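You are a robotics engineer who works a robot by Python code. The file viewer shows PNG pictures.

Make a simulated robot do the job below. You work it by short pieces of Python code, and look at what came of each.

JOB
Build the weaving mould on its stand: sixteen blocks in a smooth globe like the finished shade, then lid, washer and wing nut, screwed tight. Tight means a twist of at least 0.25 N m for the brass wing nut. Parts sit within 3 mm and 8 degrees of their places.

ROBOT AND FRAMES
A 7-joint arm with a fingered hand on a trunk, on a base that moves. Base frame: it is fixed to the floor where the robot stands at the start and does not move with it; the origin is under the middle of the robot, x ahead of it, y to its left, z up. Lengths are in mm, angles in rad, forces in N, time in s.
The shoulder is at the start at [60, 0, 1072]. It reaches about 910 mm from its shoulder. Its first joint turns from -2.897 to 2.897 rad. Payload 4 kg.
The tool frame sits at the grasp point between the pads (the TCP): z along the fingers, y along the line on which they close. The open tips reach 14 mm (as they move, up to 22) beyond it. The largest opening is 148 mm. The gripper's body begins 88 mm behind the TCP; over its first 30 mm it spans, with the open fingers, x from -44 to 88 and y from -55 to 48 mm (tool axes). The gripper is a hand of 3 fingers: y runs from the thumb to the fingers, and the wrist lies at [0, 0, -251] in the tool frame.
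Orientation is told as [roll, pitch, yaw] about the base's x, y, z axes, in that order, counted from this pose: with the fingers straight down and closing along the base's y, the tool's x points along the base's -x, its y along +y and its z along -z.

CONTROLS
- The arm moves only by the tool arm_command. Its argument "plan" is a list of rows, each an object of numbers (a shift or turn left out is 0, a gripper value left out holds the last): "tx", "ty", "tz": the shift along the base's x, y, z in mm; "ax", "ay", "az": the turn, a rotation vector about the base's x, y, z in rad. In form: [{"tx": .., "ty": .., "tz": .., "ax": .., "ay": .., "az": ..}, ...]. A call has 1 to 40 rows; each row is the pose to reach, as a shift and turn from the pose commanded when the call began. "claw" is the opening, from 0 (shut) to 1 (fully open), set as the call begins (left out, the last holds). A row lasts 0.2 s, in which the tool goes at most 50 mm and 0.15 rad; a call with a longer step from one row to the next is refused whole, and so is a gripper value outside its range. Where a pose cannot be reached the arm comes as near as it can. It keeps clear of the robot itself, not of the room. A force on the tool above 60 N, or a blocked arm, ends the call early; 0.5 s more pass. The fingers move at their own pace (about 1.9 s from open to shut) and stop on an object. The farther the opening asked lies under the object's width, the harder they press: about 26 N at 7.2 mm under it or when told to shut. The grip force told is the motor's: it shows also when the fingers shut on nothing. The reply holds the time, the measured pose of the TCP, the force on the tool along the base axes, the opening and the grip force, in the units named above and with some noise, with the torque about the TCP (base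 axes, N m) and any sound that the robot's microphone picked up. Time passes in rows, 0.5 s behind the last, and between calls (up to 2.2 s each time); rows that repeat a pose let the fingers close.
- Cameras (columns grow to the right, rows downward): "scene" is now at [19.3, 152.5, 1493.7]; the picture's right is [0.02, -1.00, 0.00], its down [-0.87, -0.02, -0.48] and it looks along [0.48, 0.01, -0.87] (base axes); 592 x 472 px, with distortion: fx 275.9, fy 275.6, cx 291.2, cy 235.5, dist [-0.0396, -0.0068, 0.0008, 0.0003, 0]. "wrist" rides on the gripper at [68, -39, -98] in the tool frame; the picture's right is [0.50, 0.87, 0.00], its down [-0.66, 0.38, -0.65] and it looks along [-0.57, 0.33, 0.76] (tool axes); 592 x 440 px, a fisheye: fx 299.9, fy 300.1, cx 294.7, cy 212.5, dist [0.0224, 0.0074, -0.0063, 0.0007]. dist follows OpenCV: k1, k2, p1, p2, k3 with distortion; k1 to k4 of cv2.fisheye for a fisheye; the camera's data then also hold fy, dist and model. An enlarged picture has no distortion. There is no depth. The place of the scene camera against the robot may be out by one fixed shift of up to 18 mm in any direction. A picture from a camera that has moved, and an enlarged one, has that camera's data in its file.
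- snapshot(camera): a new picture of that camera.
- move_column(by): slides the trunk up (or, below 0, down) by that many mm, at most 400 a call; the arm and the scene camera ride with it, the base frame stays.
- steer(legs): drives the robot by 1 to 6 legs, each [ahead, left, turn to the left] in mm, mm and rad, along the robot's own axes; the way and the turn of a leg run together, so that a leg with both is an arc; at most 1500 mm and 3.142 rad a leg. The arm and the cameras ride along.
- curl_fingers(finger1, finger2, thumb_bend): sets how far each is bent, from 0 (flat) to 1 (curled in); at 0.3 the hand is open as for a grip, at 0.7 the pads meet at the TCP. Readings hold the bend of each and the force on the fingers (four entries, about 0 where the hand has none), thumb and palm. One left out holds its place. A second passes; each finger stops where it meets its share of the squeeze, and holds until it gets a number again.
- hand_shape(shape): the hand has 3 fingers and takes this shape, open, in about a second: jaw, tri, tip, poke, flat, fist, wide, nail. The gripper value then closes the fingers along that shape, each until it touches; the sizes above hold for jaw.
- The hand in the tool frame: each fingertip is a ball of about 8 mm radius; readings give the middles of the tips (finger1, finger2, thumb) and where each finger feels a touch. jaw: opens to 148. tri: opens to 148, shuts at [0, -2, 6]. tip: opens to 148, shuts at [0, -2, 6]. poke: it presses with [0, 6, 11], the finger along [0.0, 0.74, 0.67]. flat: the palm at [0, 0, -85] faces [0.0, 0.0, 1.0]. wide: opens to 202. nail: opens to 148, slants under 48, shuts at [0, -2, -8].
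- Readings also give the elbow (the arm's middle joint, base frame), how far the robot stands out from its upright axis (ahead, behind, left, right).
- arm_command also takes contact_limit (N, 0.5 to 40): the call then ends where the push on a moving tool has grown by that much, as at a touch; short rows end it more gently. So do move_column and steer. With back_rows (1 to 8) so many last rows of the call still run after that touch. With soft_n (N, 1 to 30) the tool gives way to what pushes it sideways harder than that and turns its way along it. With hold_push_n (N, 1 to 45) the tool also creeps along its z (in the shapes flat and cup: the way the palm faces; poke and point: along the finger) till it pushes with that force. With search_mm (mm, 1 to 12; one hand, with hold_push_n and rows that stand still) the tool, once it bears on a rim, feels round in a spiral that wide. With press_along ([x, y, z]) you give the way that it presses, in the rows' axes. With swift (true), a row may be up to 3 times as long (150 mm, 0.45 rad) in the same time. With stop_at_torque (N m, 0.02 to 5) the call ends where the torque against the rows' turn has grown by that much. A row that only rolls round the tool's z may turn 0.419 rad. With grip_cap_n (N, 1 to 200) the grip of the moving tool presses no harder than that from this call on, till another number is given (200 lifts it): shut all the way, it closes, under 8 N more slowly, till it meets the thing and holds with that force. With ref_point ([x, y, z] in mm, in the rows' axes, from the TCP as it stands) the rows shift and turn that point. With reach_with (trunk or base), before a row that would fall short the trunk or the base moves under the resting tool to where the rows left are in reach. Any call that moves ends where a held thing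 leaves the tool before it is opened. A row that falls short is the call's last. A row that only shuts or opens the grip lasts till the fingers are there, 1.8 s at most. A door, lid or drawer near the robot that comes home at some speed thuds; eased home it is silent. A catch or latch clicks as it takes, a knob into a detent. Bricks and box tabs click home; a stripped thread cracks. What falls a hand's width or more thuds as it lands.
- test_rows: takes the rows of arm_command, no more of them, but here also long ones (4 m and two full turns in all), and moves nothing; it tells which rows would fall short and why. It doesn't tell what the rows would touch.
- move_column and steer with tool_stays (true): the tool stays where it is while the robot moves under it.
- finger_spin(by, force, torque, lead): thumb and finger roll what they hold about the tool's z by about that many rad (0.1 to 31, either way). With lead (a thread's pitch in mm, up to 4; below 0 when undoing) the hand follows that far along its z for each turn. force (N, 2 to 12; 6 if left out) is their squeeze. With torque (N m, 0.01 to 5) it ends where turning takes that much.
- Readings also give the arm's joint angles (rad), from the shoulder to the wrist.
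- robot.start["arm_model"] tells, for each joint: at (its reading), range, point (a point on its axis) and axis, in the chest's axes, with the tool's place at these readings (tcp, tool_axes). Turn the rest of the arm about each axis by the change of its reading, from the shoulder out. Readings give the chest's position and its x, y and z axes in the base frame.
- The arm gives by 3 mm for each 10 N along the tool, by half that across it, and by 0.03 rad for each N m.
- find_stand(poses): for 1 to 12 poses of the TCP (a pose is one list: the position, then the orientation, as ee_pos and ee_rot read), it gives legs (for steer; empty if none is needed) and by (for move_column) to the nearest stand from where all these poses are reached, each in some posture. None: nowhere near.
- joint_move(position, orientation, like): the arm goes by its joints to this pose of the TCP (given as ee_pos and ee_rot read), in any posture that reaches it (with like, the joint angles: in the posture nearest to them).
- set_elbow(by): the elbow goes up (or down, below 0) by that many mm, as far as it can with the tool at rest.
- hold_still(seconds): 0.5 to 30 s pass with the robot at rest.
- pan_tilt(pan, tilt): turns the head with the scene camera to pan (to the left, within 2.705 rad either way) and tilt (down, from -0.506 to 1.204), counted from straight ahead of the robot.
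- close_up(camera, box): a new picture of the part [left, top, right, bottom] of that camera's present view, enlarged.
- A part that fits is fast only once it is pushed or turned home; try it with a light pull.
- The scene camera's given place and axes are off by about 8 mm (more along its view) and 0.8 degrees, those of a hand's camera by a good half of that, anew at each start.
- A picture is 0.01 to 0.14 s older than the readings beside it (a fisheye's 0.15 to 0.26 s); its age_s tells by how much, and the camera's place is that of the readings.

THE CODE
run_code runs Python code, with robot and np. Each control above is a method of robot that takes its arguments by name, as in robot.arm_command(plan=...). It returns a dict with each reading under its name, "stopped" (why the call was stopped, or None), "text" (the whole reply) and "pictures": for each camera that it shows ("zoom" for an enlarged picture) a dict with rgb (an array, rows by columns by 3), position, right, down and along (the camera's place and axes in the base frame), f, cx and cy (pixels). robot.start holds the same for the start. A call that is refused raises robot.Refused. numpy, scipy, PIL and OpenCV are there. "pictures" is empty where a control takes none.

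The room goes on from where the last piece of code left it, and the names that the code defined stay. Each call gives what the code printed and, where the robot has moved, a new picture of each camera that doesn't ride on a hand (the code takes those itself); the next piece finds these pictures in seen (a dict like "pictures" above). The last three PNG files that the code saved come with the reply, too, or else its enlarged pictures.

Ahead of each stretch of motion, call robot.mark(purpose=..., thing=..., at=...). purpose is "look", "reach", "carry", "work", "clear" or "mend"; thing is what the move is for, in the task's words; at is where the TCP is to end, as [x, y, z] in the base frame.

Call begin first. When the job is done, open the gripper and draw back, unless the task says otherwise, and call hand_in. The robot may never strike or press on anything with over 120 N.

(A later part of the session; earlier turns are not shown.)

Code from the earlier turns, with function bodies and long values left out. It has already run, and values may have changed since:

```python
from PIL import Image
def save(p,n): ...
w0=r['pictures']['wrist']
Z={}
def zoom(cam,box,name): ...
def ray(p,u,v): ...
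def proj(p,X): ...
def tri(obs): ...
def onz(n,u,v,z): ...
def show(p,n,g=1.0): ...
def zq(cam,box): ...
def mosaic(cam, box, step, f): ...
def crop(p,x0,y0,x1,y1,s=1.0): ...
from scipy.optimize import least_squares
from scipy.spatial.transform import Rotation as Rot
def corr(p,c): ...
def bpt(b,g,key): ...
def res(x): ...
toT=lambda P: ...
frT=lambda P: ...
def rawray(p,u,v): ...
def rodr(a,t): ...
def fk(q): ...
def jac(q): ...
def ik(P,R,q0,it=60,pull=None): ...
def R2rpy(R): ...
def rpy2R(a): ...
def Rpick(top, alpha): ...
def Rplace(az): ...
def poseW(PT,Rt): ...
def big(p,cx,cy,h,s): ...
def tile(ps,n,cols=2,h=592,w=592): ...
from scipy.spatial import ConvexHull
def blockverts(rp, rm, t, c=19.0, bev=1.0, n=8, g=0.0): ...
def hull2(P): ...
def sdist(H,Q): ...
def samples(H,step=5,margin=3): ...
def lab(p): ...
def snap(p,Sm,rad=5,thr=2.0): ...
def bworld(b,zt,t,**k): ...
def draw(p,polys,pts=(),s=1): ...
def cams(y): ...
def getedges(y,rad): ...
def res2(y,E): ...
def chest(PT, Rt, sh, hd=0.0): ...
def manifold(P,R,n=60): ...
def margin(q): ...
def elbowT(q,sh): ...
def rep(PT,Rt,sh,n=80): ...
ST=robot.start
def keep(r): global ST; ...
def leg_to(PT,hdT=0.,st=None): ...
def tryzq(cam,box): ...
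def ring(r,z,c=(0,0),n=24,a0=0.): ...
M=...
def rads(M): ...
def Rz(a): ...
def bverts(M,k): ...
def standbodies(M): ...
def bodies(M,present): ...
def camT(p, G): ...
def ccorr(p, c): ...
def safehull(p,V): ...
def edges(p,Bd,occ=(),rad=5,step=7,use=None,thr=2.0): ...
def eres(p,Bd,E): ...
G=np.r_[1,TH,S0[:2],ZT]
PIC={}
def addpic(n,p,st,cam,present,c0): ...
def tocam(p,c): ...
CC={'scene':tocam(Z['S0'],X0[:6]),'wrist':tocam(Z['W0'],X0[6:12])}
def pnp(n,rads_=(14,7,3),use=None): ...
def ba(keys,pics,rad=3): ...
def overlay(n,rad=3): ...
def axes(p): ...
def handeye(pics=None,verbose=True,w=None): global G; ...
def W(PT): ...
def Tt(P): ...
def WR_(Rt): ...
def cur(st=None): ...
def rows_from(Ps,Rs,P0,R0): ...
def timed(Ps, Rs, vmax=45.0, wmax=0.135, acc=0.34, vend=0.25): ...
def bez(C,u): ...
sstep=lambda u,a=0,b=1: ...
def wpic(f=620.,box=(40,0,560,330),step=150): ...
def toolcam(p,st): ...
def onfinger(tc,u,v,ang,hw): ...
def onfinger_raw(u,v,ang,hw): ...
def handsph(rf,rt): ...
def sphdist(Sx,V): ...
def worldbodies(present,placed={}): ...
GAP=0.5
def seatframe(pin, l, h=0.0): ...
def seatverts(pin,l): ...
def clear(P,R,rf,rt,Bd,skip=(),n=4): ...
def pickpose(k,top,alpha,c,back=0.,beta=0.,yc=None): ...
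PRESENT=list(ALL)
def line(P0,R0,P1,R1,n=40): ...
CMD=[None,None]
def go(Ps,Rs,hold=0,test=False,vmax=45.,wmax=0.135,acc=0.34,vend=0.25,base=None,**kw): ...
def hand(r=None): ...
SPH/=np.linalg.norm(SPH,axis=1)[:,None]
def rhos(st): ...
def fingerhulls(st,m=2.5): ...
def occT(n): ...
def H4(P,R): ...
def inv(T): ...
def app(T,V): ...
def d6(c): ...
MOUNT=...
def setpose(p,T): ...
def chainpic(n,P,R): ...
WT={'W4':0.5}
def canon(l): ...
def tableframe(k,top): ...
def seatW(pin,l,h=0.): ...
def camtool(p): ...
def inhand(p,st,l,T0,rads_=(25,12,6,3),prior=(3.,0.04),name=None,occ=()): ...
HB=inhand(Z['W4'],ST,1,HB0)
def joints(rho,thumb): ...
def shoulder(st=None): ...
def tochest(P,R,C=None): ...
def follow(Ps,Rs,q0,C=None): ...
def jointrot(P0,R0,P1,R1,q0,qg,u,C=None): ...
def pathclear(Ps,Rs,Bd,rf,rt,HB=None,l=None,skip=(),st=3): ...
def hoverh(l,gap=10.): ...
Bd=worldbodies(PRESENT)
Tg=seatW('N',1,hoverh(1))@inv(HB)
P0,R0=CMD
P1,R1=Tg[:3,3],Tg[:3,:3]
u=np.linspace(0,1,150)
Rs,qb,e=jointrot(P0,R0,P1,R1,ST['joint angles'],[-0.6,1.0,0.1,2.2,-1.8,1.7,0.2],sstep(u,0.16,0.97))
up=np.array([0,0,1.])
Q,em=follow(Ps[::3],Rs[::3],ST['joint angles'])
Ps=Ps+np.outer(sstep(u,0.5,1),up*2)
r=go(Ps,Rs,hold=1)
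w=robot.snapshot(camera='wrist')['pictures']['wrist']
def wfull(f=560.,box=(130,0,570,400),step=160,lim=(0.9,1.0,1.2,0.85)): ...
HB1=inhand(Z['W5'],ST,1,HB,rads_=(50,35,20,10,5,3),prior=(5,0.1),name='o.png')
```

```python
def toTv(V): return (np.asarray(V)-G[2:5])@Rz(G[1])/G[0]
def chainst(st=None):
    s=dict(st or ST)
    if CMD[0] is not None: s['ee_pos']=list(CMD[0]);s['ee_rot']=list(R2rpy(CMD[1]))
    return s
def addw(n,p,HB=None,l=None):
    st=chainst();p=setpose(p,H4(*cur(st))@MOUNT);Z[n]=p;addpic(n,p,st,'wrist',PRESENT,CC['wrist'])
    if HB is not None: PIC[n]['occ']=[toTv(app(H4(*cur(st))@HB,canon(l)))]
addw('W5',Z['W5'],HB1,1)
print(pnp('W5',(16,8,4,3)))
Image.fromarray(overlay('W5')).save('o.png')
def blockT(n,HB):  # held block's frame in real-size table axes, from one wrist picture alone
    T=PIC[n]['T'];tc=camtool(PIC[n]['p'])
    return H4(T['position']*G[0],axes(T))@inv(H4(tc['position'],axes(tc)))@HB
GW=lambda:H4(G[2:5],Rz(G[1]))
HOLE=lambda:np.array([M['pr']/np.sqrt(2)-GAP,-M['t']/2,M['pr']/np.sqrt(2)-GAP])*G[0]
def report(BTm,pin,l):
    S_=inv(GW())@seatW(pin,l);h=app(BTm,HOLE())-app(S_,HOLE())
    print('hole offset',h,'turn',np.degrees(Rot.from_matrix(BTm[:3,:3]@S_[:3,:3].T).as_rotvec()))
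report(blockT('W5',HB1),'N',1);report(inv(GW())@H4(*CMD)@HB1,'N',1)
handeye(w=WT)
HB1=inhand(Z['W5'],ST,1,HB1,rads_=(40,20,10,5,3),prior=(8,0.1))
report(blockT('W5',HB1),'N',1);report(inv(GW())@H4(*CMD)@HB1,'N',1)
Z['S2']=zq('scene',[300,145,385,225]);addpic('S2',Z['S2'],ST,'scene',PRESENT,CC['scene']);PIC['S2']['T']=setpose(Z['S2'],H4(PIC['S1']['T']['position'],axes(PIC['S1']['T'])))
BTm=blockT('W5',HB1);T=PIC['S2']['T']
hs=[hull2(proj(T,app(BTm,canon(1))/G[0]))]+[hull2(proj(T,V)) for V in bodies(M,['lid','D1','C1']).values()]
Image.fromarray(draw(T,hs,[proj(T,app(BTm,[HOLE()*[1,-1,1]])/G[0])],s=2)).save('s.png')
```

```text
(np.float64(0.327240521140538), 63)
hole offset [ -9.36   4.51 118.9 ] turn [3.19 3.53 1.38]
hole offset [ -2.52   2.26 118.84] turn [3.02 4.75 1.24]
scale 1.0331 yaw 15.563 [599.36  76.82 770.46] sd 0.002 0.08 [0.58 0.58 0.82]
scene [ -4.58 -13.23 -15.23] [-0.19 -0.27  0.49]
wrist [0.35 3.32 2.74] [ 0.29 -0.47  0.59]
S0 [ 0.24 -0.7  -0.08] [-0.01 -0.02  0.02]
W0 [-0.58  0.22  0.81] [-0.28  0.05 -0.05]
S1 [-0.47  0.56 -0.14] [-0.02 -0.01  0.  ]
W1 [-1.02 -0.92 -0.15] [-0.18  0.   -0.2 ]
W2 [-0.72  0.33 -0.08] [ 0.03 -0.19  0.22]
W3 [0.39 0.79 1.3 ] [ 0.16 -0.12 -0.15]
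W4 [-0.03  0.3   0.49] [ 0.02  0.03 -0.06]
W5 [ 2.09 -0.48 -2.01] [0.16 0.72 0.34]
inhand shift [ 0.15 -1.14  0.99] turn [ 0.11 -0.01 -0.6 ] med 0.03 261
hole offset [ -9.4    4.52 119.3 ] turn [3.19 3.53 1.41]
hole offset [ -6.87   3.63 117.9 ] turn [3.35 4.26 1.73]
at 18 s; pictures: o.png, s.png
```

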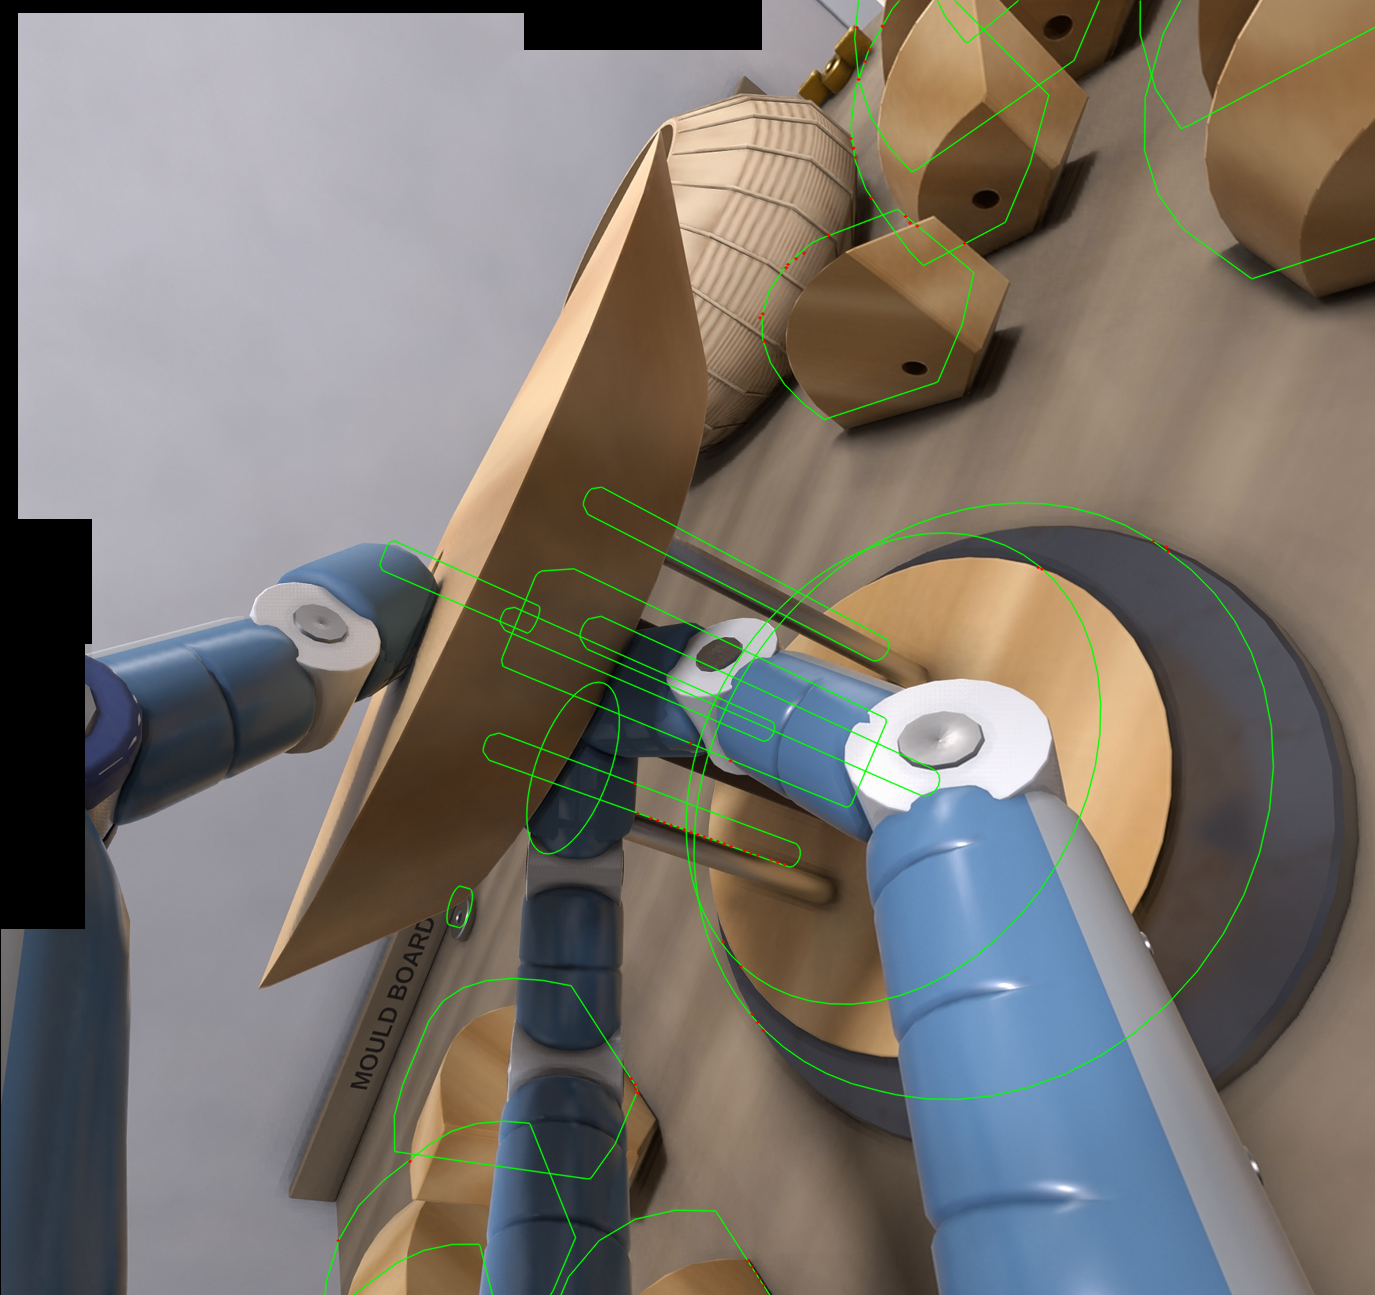

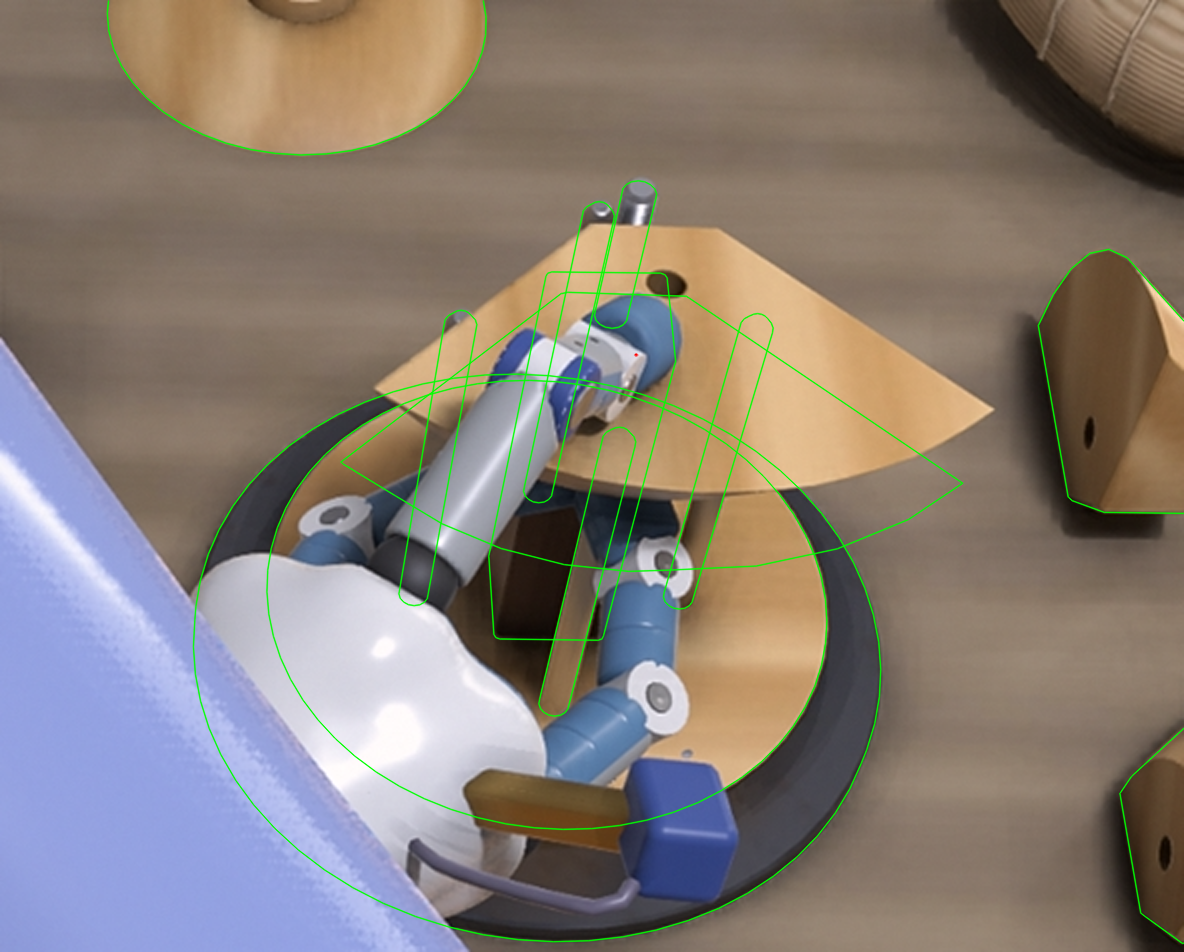

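```python
def ptpnp(n,pts):
    I=PIC[n];X=np.array([p[0] for p in pts],float);U=np.array([p[1] for p in pts],float)
    s=least_squares(lambda c:np.r_[(proj(ccorr(I['T'],c),X)-U).ravel(),c[:3]/10,c[3:]/0.02],np.zeros(6),loss='soft_l1',x_scale=[1,1,1,.002,.002,.002]);I['T']=ccorr(I['T'],s.x);return s.fun
hp_=lambda k,s:[M[k+'x']+24.25,M[k+'y']+s*M['t']/2,24.25]
print(ptpnp('W5',[(hp_('D1',1),(914,368)),(hp_('D2',1),(985,199)),(hp_('D3',1),(1057,26)),([M['wx'],M['wy'],M['wh']],(458,917)),([0,35,M['hp']],(822,888)),([M['D1x']+83,M['D1y']+13.6,0],(847,428))]))
print(pnp('W5',(16,8,4,3)))
Image.fromarray(overlay('W5')).save('o.png')
handeye(w=WT)
HB1=inhand(Z['W5'],ST,1,HB1,rads_=(40,20,10,5,3),prior=(8,0.1));print(HB1)
report(blockT('W5',HB1),'N',1);report(inv(GW())@H4(*CMD)@HB1,'N',1)
BTm=blockT('W5',HB1);T=PIC['S2']['T']
hs=[hull2(proj(T,app(BTm,canon(1))/G[0]))]+[hull2(proj(T,V)) for V in bodies(M,['lid','D1','C1']).values()]
Image.fromarray(draw(T,hs,[proj(T,app(BTm,[HOLE()*[1,-1,1]])/G[0])],s=2)).save('s.png')
```

```text
[-0.45 -1.62 -0.24 -0.87  0.67  0.89  0.37 -0.28  0.14  0.23 -0.38  1.53 -0.84 -0.99  0.94 -0.34  0.41 -0.03]
(np.float64(0.29165048908285884), 480)
scale 1.0289 yaw 15.752 [596.42  75.74 762.17] sd 0.002 0.08 [0.57 0.57 0.83]
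scene [-1.08 -7.05 -5.85] [-0.2  -0.38  0.33]
wrist [-0.38 -3.69 10.4 ] [ 0.16 -0.27  0.5 ]
S0 [ 0.23 -0.8  -0.02] [ 0.   -0.01  0.02]
W0 [0.36 0.72 0.73] [-0.15 -0.05 -0.04]
S1 [-0.16  0.06 -0.07] [-0.01  0.    0.01]
W1 [ 0.24 -0.85 -0.23] [-0.03 -0.06 -0.19]
W2 [-0.42 -0.22 -0.72] [-0.09 -0.13  0.25]
W3 [0.65 0.25 0.25] [ 0.04 -0.06 -0.11]
W4 [ 0.1   0.03 -0.03] [-0.04  0.06 -0.04]
W5 [-0.73  0.15  0.04] [-0.14  0.17  0.04]
S2 [-0.32  0.63 -0.  ] [-0.03 -0.01 -0.02]
inhand shift [-1.13  0.94 -9.53] turn [-0.12  0.06  0.23] med 0.04 255
[[  0.99  -0.    -0.14 -27.02]
 [ -0.01  -1.    -0.06  -4.27]
 [ -0.14   0.06  -0.99  59.15]
 [  0.     0.     0.     1.  ]]
hole offset [  4.6   -1.93 126.07] turn [3.42 4.33 1.58]
hole offset [  3.93  -1.76 126.33] turn [3.28 4.5  1.61]
at 18 s; pictures: o.png, s.png
```

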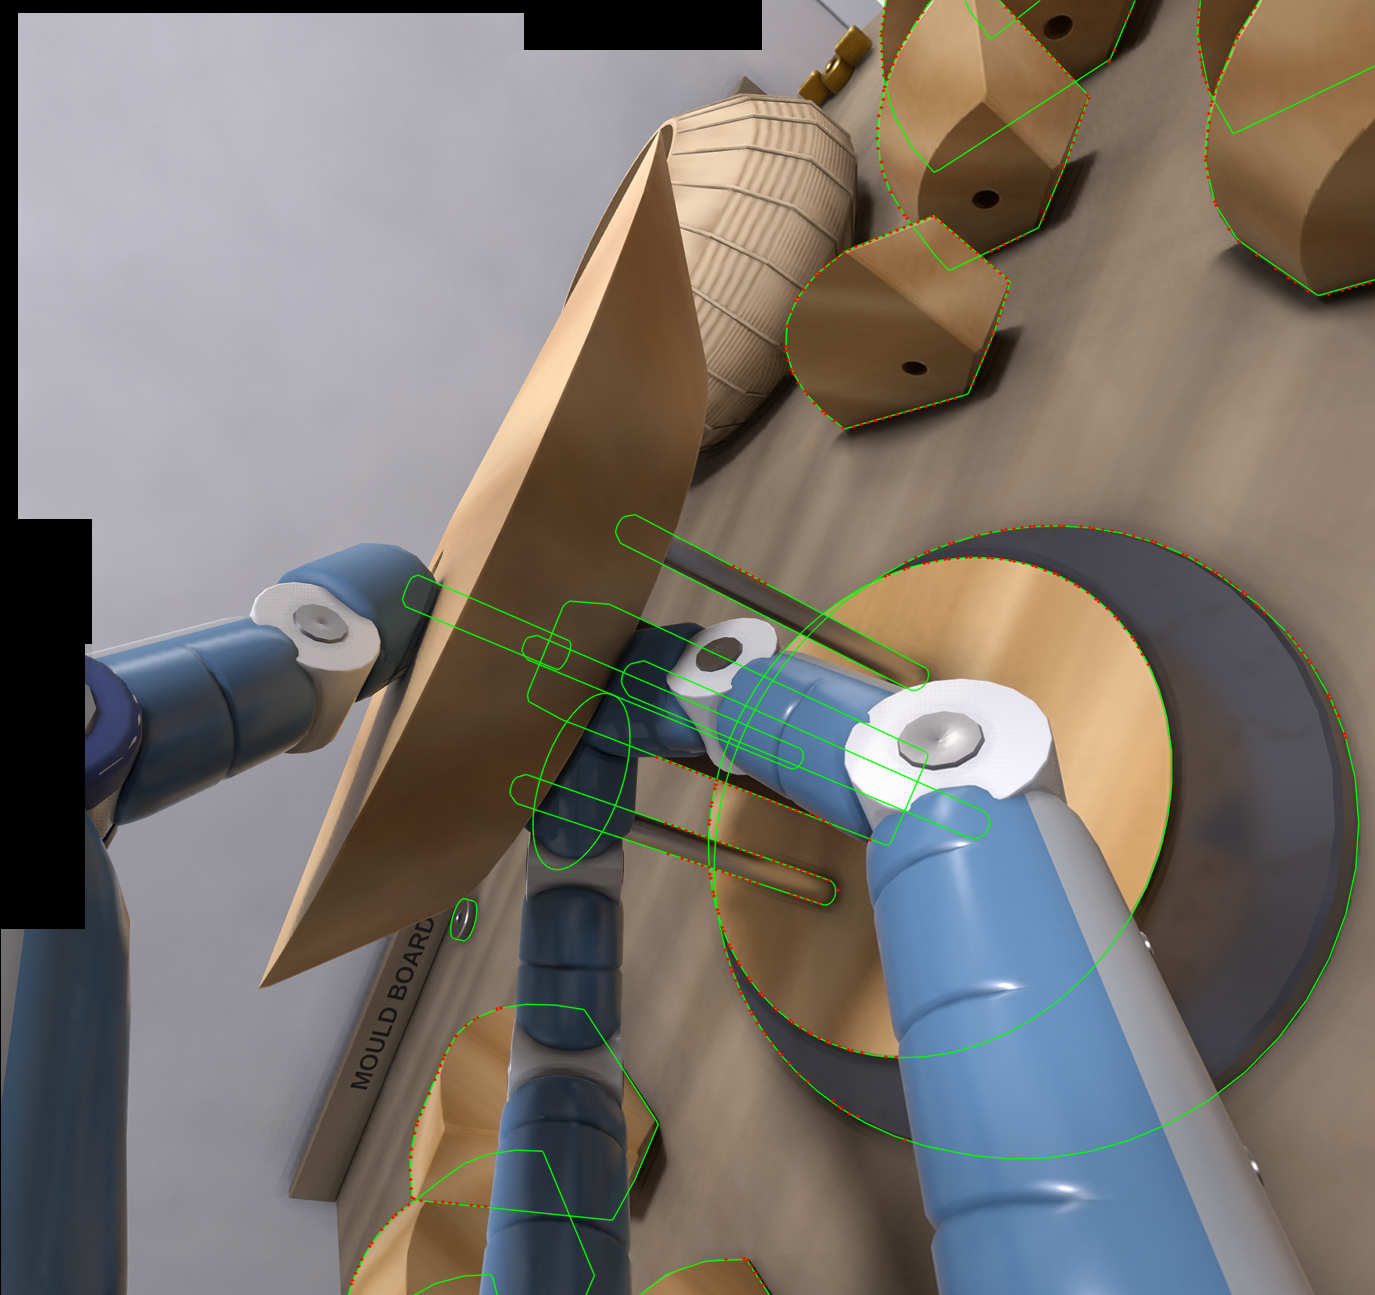

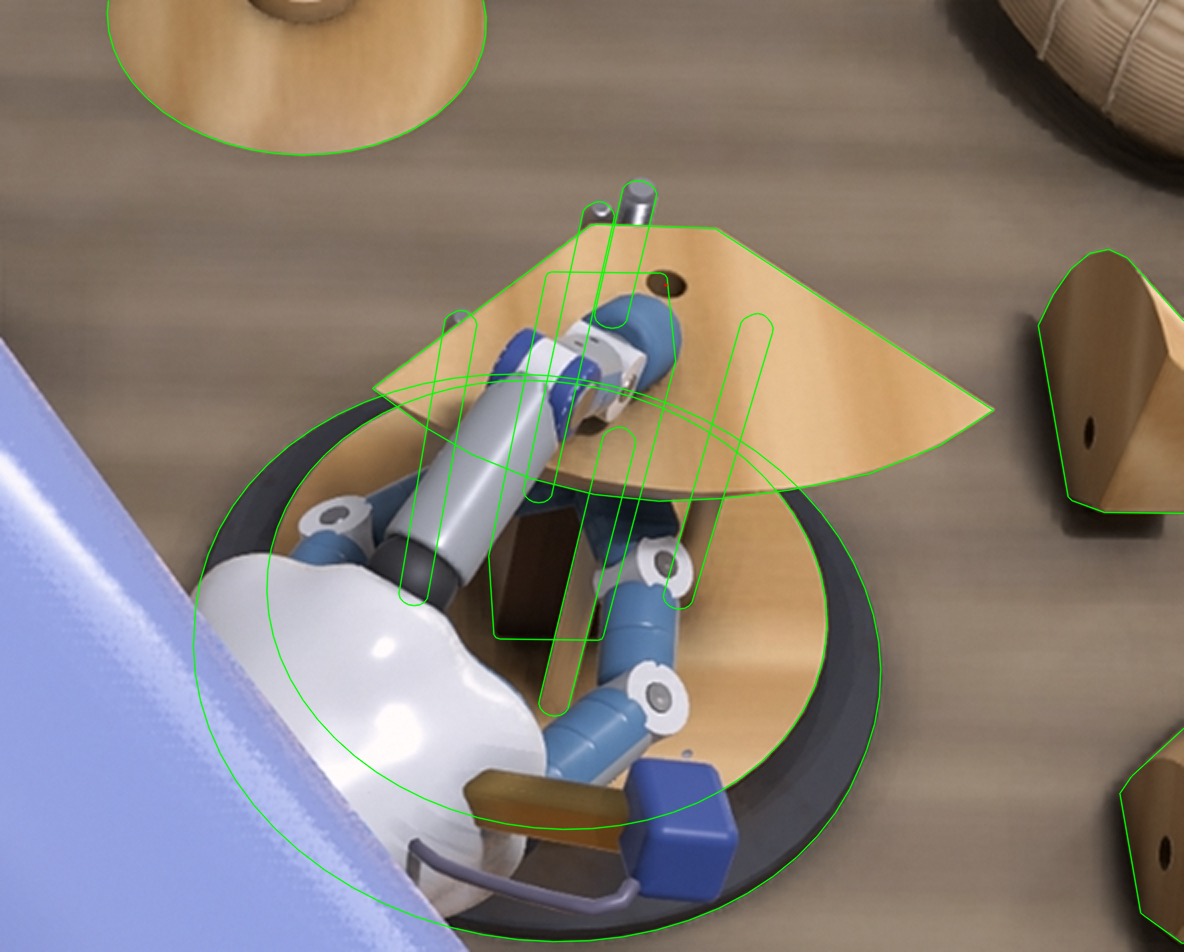

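```python
PS2=PIC.pop('S2')
import inspect
def handeye(pics=None,verbose=True,w=None):
    global G
    pics=pics or list(PIC);w=w or WT
    def f(x):
        g=x[:5];r=[]
        for n in pics:
            I=PIC[n];c=x[5:11] if I['cam']=='scene' else x[11:17]
            q=camT(ccorr(I['p'],c),g);k=w.get(n,1.)*(0.6 if I['cam']=='scene' else 1)
            r.append(k*((q['position']+120*q['along'])-(I['T']['position']+120*I['T']['along']))/0.7)
            r.append(k*Rot.from_matrix(axes(q)@axes(I['T']).T).as_rotvec()/0.003)
        r+=[x[5:8]/12,x[8:11]/0.012,x[11:14]/8,x[14:17]/0.008,[(x[0]-1)/0.05]]
        return np.concatenate(r)
    s=least_squares(f,np.r_[G,CC['scene'],CC['wrist']],x_scale=np.r_[.003,.002,1,1,1,np.tile([1,1,1,.002,.002,.002],2)])
    G=s.x[:5];CC['scene']=s.x[5:11];CC['wrist']=s.x[11:17]
    if verbose:
        print('scale %.4f yaw %.3f'%(G[0],np.degrees(G[1])),G[2:]);
        for k in CC:print(k,CC[k][:3],np.degrees(CC[k][3:]))
        for i,n in list(enumerate(pics))[-6:]:print(n,s.fun[6*i:6*i+3]*0.7,np.degrees(s.fun[6*i+3:6*i+6]*0.003))
handeye()
HB1=inhand(Z['W5'],ST,1,HB1,rads_=(10,5,3),prior=(8,0.1))
print('touch in block',[app(inv(HB1),t) for t in ST['touch']])
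tcw=lambda p:camtool(p)
for nm,n,pts in(('w64','W2',[(1525,746),(1266,592),(248,755),(582,642)]),('grip','W4',[(1414,754),(1172,624),(351,757),(657,666)]),('crept','W5',[(940,740),(719,654),(10,700),(320,622)])):
    tc=tcw(Z[n]);print(nm,[onfinger(tc,*pts[0],30,9.5),onfinger(tc,*pts[1],30,9),onfinger(tc,*pts[2],270,9.5),onfinger(tc,*pts[3],270,9)])
tc0=tcw(w0);print([onfinger_raw(537,208,30,9.5),onfinger_raw(509,126,30,9),onfinger_raw(53,212,270,9.5),onfinger_raw(80,130,270,9)])
# triangulate finger1's joints with the scene camera in the present pose
Tt_=H4(*CMD);sc=setpose(Z['S2'],inv(Tt_)@GW()@H4(PS2['T']['position']*G[0],axes(PS2['T'])));tc=tcw(Z['W5'])
for nm,a,b in(('PIP',(658,696),(940,740)),('DIP',(665,561),(719,654)),('thDIP',(626,385),(320,622))):
    print(nm,tri([(sc,a[0]/2-.25,a[1]/2-.25),(tc,*b)]))
report(blockT('W5',HB1),'N',1);report(inv(GW())@H4(*CMD)@HB1,'N',1)
```

```text
scale 1.0283 yaw 15.724 [596.44  75.65 762.07]
scene [-1.81 -6.93 -5.39] [-0.18 -0.33  0.35]
wrist [-0.34 -3.8  10.78] [ 0.17 -0.28  0.52]
S1 [-0.3   0.4  -0.05] [-0.03 -0.01  0.  ]
W1 [ 0.13 -0.72 -0.31] [-0.03 -0.05 -0.18]
W2 [-0.67 -0.07 -0.76] [-0.09 -0.13  0.26]
W3 [ 0.62 -0.09  0.16] [ 0.04 -0.06 -0.11]
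W4 [ 0.16 -0.06 -0.2 ] [-0.04  0.06 -0.04]
W5 [-0.37  0.15  0.36] [-0.12  0.16  0.06]
inhand shift [-0.11 -0.06 -0.28] turn [-0.    0.01 -0.03] med 0.03 252
touch in block [array([ 38.43, -15.58,  50.89]), array([ 30.92, -15.87,  52.07]), array([34.32, 14.22, 50.74])]
w64 [array([ 60.65, -45.56]), array([ 53.54, -13.19]), array([ 62.35, -46.18]), array([ 46.88, -17.04])]
grip [array([ 54.33, -42.71]), array([ 43.2 , -11.27]), array([ 56.88, -43.29]), array([ 38.52, -15.75])]
crept [array([ 46.28, -43.55]), array([ 30.71, -19.83]), array([ 56.46, -42.94]), array([ 35.9 , -15.93])]
[array([ 65.82, -48.41]), array([ 77.56, -17.67]), array([ 66.02, -48.3 ]), array([ 77.7 , -17.47])]
PIP (array([ 42.5 ,  21.09, -38.24]), [0.0, 0.0])
DIP (array([25.74, 14.74, -8.86]), [0.0, 0.0])
thDIP (array([  7.57, -35.88, -14.04]), [0.0, 0.0])
hole offset [  4.6   -1.94 126.  ] turn [3.42 4.33 1.6 ]
hole offset [  4.21  -1.78 126.35] turn [3.3  4.49 1.65]
at 18 s; pictures: none, as the robot has not moved
```

```python
def joints(rho,thumb):
    if thumb: xs=[8,26,40.5,82];A=np.array([[50,-41,27,-14],[56.7,-43,37.5,-15.5],[62,-45.5,47,-16.5],[66,-48.3,77.7,-17.5]])
    else: xs=[8,19.5,40,82];A=np.array([[47,-39,30,-10],[54,-42,42,-11],[60.6,-45.3,53.5,-13],[66,-48.3,77.6,-17.6]])
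    j=[np.interp(rho,xs,A[:,i]) for i in range(4)]
    return np.array([[40,-80],j[:2],j[2:],[rho,np.interp(rho,[8,26,40],[1,4,5.8])]])
def fingerpts(tips):
    out=[]
    for t,ang,th in zip(np.array(tips,float),(30,150,270),(0,0,1)):
        d=np.array([np.cos(np.radians(ang)),np.sin(np.radians(ang)),0]);n=np.array([-d[1],d[0],0]);J=joints(t@d,th);lat=t@n
        X=[j[0]*d+[0,0,j[1]]+n*lat*f for j,f in zip(J,(0,0.55,0.85,1))];X[3]=t;out.append(X)
    return out
def symtips(rf,rt=None):
    rt=rf if rt is None else rt;z=lambda r:np.interp(r,[8,26,40],[1,4,5.8]);return [[.866*rf,rf/2,z(rf)],[-.866*rf,rf/2,z(rf)],[0,-rt,z(rt)]]
def handsph(rf,rt=None):
    tips=symtips(rf,rt) if np.isscalar(rf) else rf;out=[];rr=[11,10.5,9,8.2]
    for X in fingerpts(tips):
        for i in range(3):
            for s in np.linspace(0,1,6)[(i>0):]: out.append([*(X[i]*(1-s)+X[i+1]*s),rr[i]*(1-s)+rr[i+1]*s])
    for z in(-98,-120):
        for a in np.arange(12)*np.pi/6: out.append([32*np.cos(a),35*np.sin(a),z,14])
    for z in np.arange(-150,-270,-20): out.append([0,0,z,44])
    out+=[[70,-40,-100,20],[50,-29,-112,14]]
    return np.array(out)
def fingerhulls(st,m=2.5):
    P,R=cur(st);out=[];rr=[13,13,11.5,9]
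    for X in fingerpts(st['fingertips']):
        for i in range(3): out.append(np.r_[X[i]+(rr[i]+m)*SPH,X[i+1]+(rr[i+1]+m)*SPH]@R.T+P)
    out.append(np.r_[ring(58,-85),ring(58,-136),ring(48,-260)]@R.T+P)
    return out
def aimed(n,HB,pin,l,h):
    # tool pose that takes the held block from where picture n shows it to its seat + h
    Bnow=GW()@blockT(n,HB);return seatW(pin,l,h)@inv(Bnow)@H4(*cur(PIC[n]['st']))
Bd=worldbodies(PRESENT)
Ta=aimed('W5',HB1,'N',1,hoverh(1,7));Tb=aimed('W5',HB1,'N',1,33)
a,b=line(*CMD,Ta[:3,3],Ta[:3,:3],15);c,d=line(Ta[:3,3],Ta[:3,:3],Tb[:3,3],Tb[:3,:3],40)
Ps,Rs=a+c[1:],b+d[1:]
print(pathclear(Ps,Rs,Bd,ST['fingertips'],None))
print(pathclear(Ps[-1:],Rs[-1:],Bd,33,33))
print(go(Ps,Rs,vmax=5,wmax=0.025,acc=1,vend=1,test=True))
T=PS2['T'];zh=(M['hp']+M['t'])+126/G[0]
e=[onz(T,u_/2,v_/2,zh) for u_,v_ in((646,282),(687,286))];print('hole dia',np.linalg.norm(e[0]-e[1])*G[0])
```

```text
[('plate', (0.1, 'h22', 0.98)), ('table', (9.3, 'h63', 0.98)), ('pinN', (16.3, 'h31', 0.17)), ('foot', (17.4, 'h21', 0.98)), ('post', (32.8, 'h30', 0.0)), ('pinL', (40.7, 'h26', 0.0))]
[('plate', (0.4, 'h23', 0.0)), ('table', (9.3, 'h63', 0.0)), ('pinN', (16.4, 'h47', 0.0)), ('foot', (16.4, 'h21', 0.0)), ('post', (25.5, 'h31', 0.0)), ('pinL', (30.6, 'h31', 0.0))]
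(21, 'every row is in reach\nfingertips at the last pose, as now bent (base frame): [[529.0, 67.0, 816.0], [533.0, 77.0, 816.0], [533.0, 71.0, 854.0]]')
hole dia 9.246208344089862
at 18 s; pictures: scene
```

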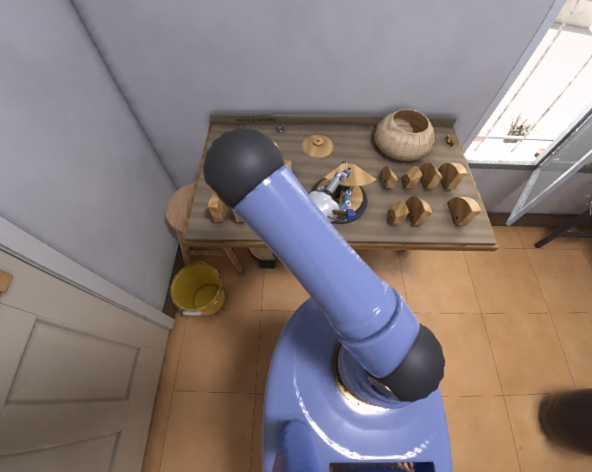

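```python
ii=np.arange(300)+0.5;DIRS=np.c_[np.sqrt(1-(1-2*ii/300)**2)*np.cos(ii*2.399963),np.sqrt(1-(1-2*ii/300)**2)*np.sin(ii*2.399963),1-2*ii/300]
def planes(V): return np.r_[np.unique(ConvexHull(V).equations.round(6),axis=0),np.c_[DIRS,-(V@DIRS.T).max(0)]]
def pathclear(Ps,Rs,Bd,rf,rt=None,HB=None,l=None,skip=(),st=3,n=6):
    best={};eqs={k:planes(V) for k,V in Bd.items() if k not in skip};Sx=handsph(rf,rt);tag=['h%d'%i for i in range(len(Sx))]
    if HB is not None:
        V=canon(l);I=ConvexHull(V).simplices;V=np.r_[V,(V[I[:,0]]+V[I[:,1]])/2,V[I].mean(1)];V=app(HB,V);Sx=np.r_[Sx,np.c_[V,np.zeros(len(V))]];tag+=['blk']*len(V)
    for i in list(range(0,len(Ps),st))+[len(Ps)-1]:
        X=Sx[:,:3]@Rs[i].T+Ps[i]
        for k,eq in eqs.items():
            d=np.max(X@eq[:,:3].T+eq[:,3],1)-Sx[:,3];j=d.argmin()
            if k not in best or d[j]<best[k][0]: best[k]=(round(float(d[j]),1),tag[j],round(i/len(Ps),2))
    return sorted(best.items(),key=lambda kv:kv[1][0])[:n]
print(pathclear(Ps[-1:],Rs[-1:],Bd,ST['fingertips']),pathclear(Ps[-1:],Rs[-1:],Bd,33,33))
r=go(Ps,Rs,vmax=5,wmax=0.025,acc=1,vend=1,contact_limit=6);hand()
print(r['text'][:300])
w=robot.snapshot(camera='wrist')['pictures']['wrist'];save(w,'w.png')
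save(zq('scene',[300,150,385,230]),'s.png')
```

```text
[('plate', (4.3, 'h24', 0.0)), ('table', (9.3, 'h63', 0.0)), ('pinN', (16.7, 'h47', 0.0)), ('foot', (17.4, 'h21', 0.0)), ('post', (36.4, 'h30', 0.0)), ('pinL', (43.3, 'h26', 0.0))] [('plate', (3.8, 'h25', 0.0)), ('table', (9.3, 'h63', 0.0)), ('pinN', (16.4, 'h47', 0.0)), ('foot', (18.0, 'h22', 0.0)), ('post', (25.5, 'h31', 0.0)), ('pinL', (30.6, 'h31', 0.0))]
rows 21 stopped None t 22.3 err [-0.55  0.73  1.98] [-0.27  0.03 -0.09] F [-0.2, 0.9, -0.4] M [-0.01, -0.01, 0.02] q [-0.881, 1.292, -0.215, 2.077, -1.703, 1.45, 0.236] {}
{'width': 32.9, 'grip_force': 25.8, 'bend': [0.71, 0.71, 0.6], 'finger forces': [22.0, 0.0, 0.0, 0.0, 25.6, 0.1], 'fingertips': [[4.7, 11.6, 0.1], [-5.9, 12.8, 0.6], [0.4, -25.7, 4.3]], 'touch': [[2.9, 9.0, 3.3], None, [-0.3, -22.6, 5.6]]}
time_s: 22.3
ee_pos: [529.9, 72.1, 829.2]
ee_rot: [-1.63, 0.006, 1.204]
wrist_force: [-0.2, 0.9, -0.4]
moment: [-0.01, -0.01, 0.02]
width: 32.9
grip_force: 25.8
shape: jaw
bend: [0.71, 0.71, 0.6]
finger forces: [22.0, 0.0, 0.0, 0.0, 25.6, 0.1]
fingertips: [[4.7, 11.6, 0.1], [-5.9, 12.8, 0.6], [0.4,
at 22 s; pictures: scene, w.png, s.png
```

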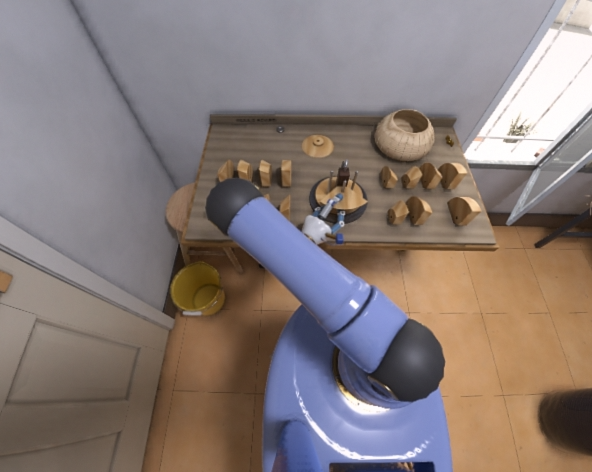

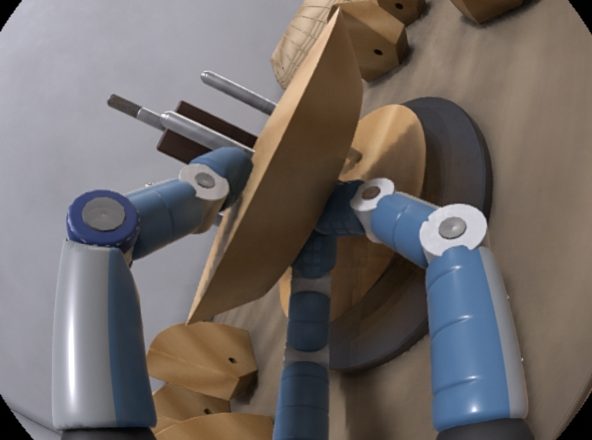

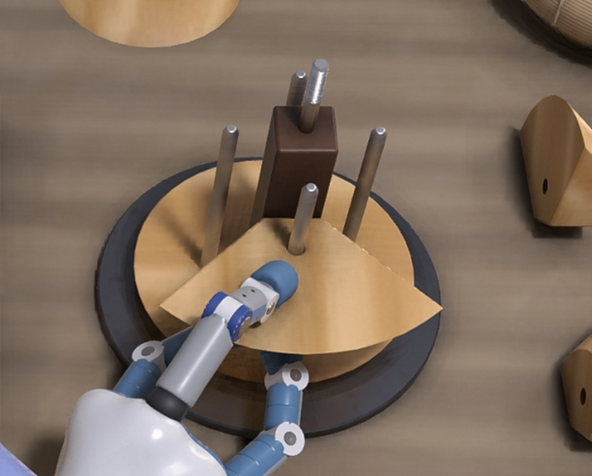

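```python
Z['W6']=wfull(700.,box=(90,0,540,400),lim=(1.0,1.0,1.0,0.85))
addw('W6',Z['W6'],HB1,1);print(pnp('W6',(10,5,3)))
HB2=inhand(Z['W6'],ST,1,HB1,rads_=(10,5,3),prior=(8,0.1));report(blockT('W6',HB2),'N',1)
handeye()
show(Z['W6'],'o.png',0.7)
show(zq('wrist',[390,80,510,220]),'t1.png',0.55)
```

```text
(np.float64(0.3892865432524363), 508)
inhand shift [-0.07 -0.04  0.06] turn [ 0.08 -0.15 -0.09] med 0.04 253
hole offset [ 0.05 -0.24 36.37] turn [-0.28  0.06 -0.19]
scale 1.0289 yaw 15.724 [596.59  75.69 760.98]
scene [-1.9  -6.46 -4.89] [-0.18 -0.33  0.35]
wrist [-0.41 -4.4  11.23] [ 0.18 -0.27  0.5 ]
W1 [ 0.04 -0.73 -0.21] [-0.05 -0.04 -0.16]
W2 [-0.82  0.22 -0.57] [-0.07 -0.14  0.28]
W3 [0.47 0.2  0.4 ] [ 0.06 -0.07 -0.09]
W4 [ 0.09  0.08 -0.07] [-0.03  0.06 -0.03]
W5 [ 0.1  -0.39  1.42] [-0.15  0.16  0.05]
W6 [ 0.02 -0.11 -1.77] [ 0.14 -0.01  0.07]
at 22 s; pictures: o.png, t1.png
```

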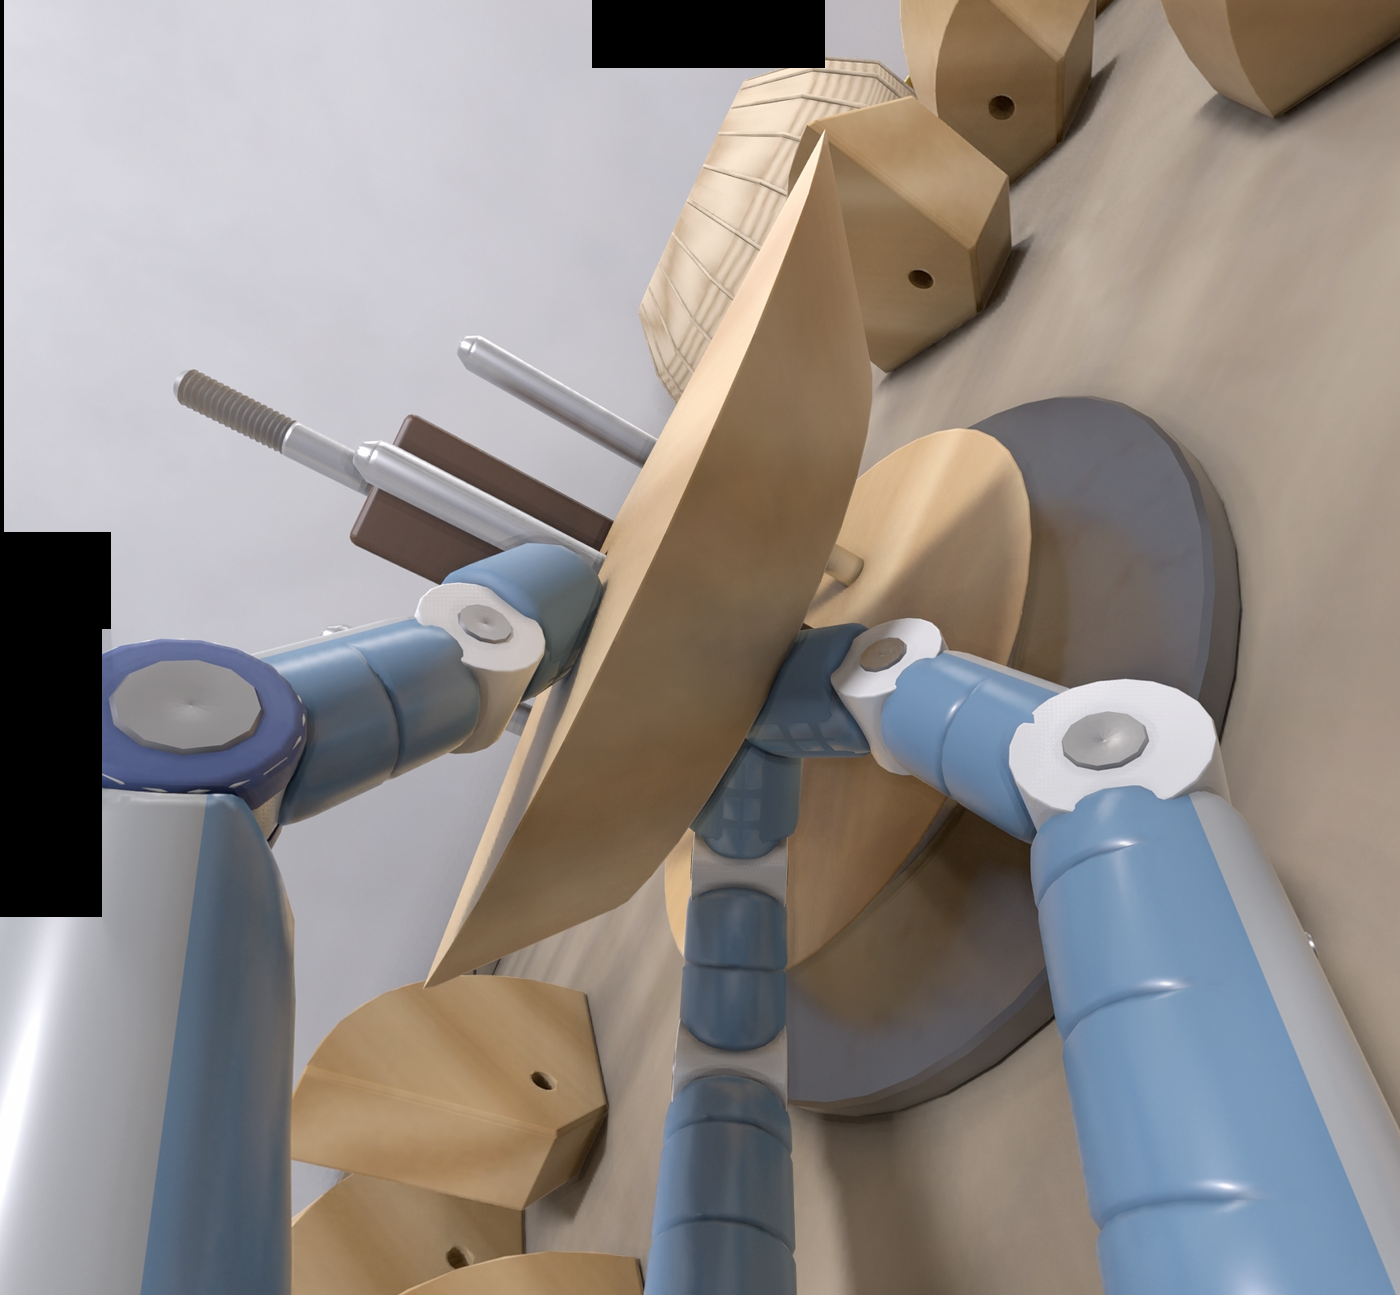

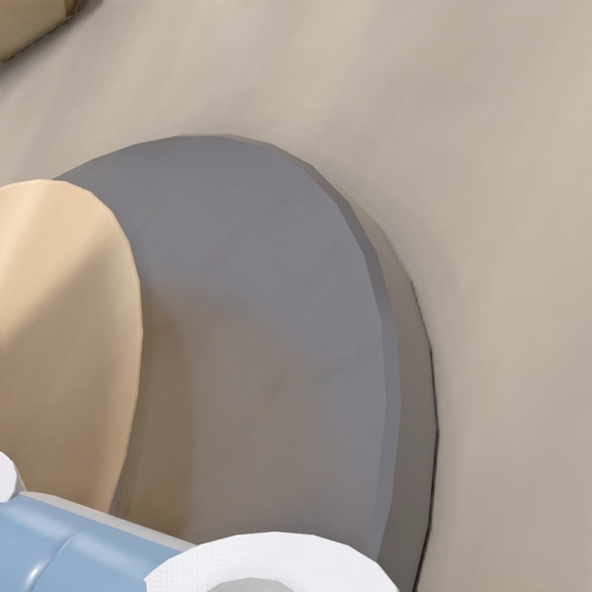

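```python
Pn,Rn=np.array(CMD[0]),np.array(CMD[1]);ax=W([0,0,0]);ax[2]=Pn[2]
an=np.radians(np.linspace(0,8,20))
Ps=[ax+Rz(a)@(Pn-ax) for a in an];Rs=[Rz(a)@Rn for a in an]
robot.mark(purpose='work',thing='stand',at=list(map(float,Ps[-1])))
st_before=ST
r=go(Ps,Rs,vmax=1.5,wmax=0.025,acc=1,vend=1,contact_limit=10);hand()
print(r['text'][:400]);print(np.array(r['ee_pos'])-st_before['ee_pos'])
p=zq('scene',[300,150,385,230]);T=setpose(p,H4(PIC['S1']['T']['position'],axes(PIC['S1']['T'])))
Image.fromarray(draw(T,[hull2(proj(T,V)) for V in standbodies(M).values()],s=2)).save('s.png')
```

```text
rows 7 stopped stopped in row 7: the force on the tool changed by as much as was asked; the commanded pose now lies on the row's line, as far along as the tool got t 24.5 err [-2.69  5.1  -0.42] [-0.54  0.11 -0.41] F [-1.7, 4.7, 1.1] M [-0.04, -0.01, -0.03] q [-0.902, 1.326, -0.257, 2.173, -1.841, 1.473, 0.389] {}
{'width': 32.9, 'grip_force': 25.3, 'bend': [0.71, 0.71, 0.6], 'finger forces': [0.0, 0.1, 0.0, 0.0, 26.3, 0.1], 'fingertips': [[4.7, 12.5, -1.3], [-5.9, 12.8, 0.6], [0.4, -25.7, 4.3]], 'touch': [None, None, [-0.3, -22.7, 4.6]]}
time_s: 24.5
ee_pos: [529.0, 67.3, 826.8]
ee_rot: [-1.629, 0.011, 1.338]
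wrist_force: [-1.7, 4.7, 1.1]
moment: [-0.04, -0.01, -0.03]
width: 32.9
grip_force: 25.3
shape: jaw
bend: [0.71, 0.71, 0.6]
finger forces: [0.0, 0.1, 0.0, 0.0, 26.3, 0.1]
fingertips: [[4.7, 12.5, -1.3], [-5.9, 12.8, 0.6], [0.4, -25.7, 4.3]]
touch: [-, -, [-0.3, -22.7, 4.6]]
joint angles: [-0.902, 1.326, -0.257, 2.173, -1.841,
[-0.9 -4.8 -2.4]
at 24 s; pictures: scene, s.png
```

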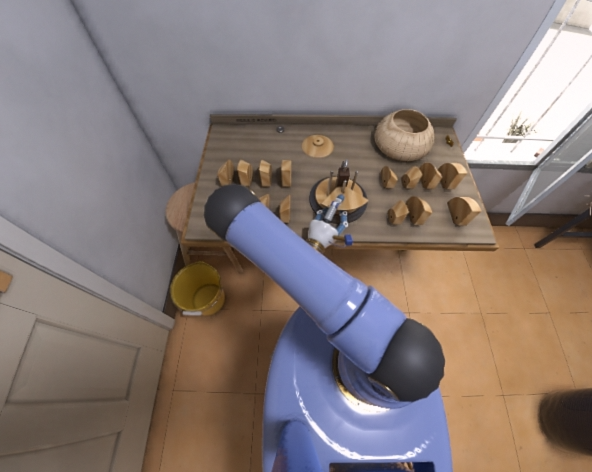

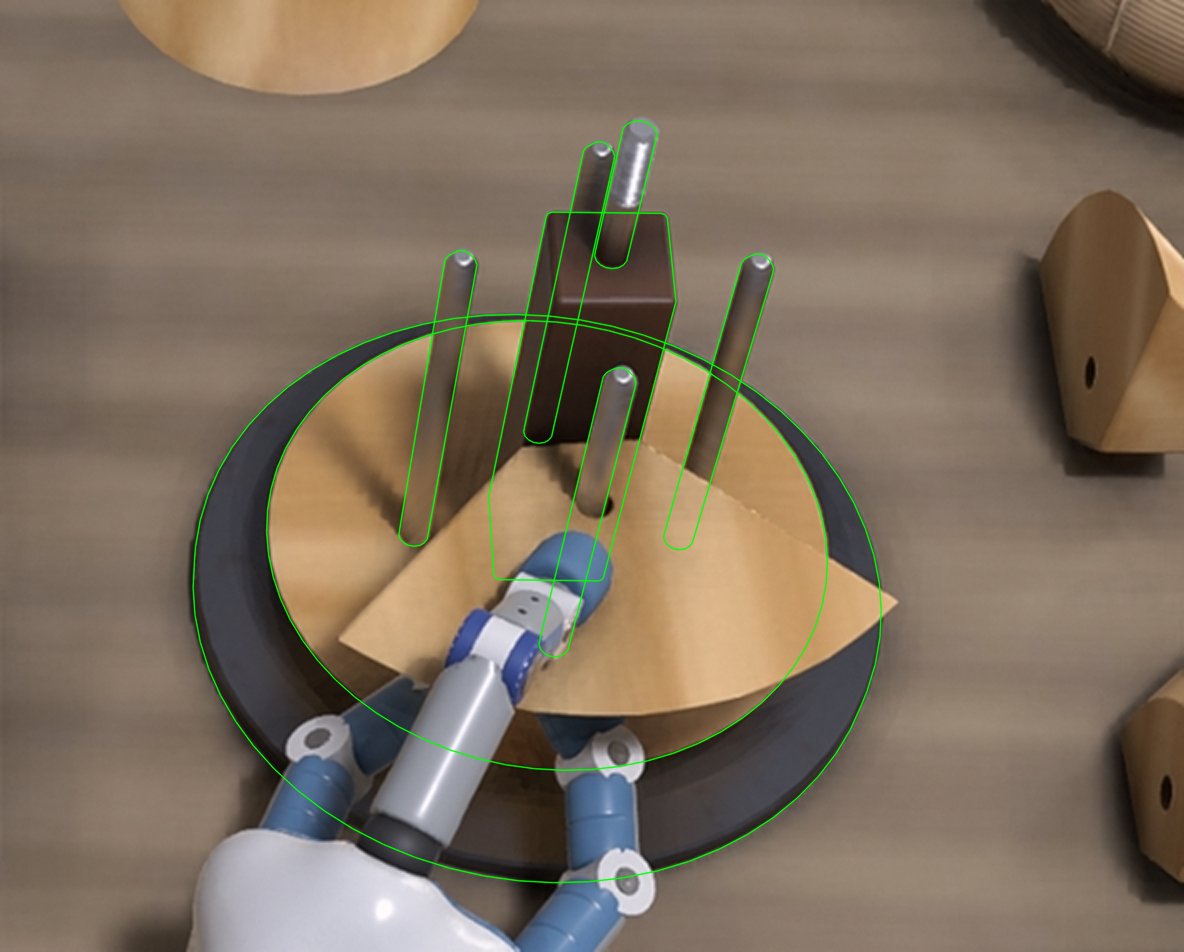

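```python
Z['W7']=wfull(700.,box=(90,0,540,400),lim=(1.0,1.0,1.0,0.85))
addw('W7',Z['W7'],HB1,1);print(pnp('W7',(16,10,5,3)))
HB2=inhand(Z['W7'],ST,1,HB1,rads_=(50,30,15,8,3),prior=(8,0.1),name='o.png');report(blockT('W7',HB2),'N',1)
print(HB2,ST['text'][400:])
```

```text
(np.float64(0.4632277473099848), 503)
inhand shift [ 0.1   0.12 -0.49] turn [-0.05 -2.14 -0.5 ] med 0.04 249
hole offset [-1.14 -0.88 33.5 ] turn [-0.03 -0.08  5.62]
[[  0.98   0.01  -0.18 -25.43]
 [ -0.    -1.    -0.06  -4.5 ]
 [ -0.18   0.06  -0.98  60.99]
 [  0.     0.     0.     1.  ]]  1.473, 0.389]
elbow: [248.5, 226.3, 1118.4]
joints allow a turn about the tool's z of: [2.793, -3.316]
trunk travel left (down, up): [-507.0, 83.0]
robot x, y, heading: [56.6, -96.2, 0.279]
stands out: [517.0, 325.0, 339.0, 307.0]
chest position: [55.7, -95.1, 1073.0]
chest axes: [[0.9611, 0.2763, 0.0001], [-0.2763, 0.9611, -0.0005], [-0.0003, 0.0005, 1.0]]
head pan, tilt: [0.019, 1.065]
stopped in row 7: the force on the tool changed by as much as was asked; the commanded pose now lies on the row's line, as far along as the tool got
at 24 s; pictures: o.png
```

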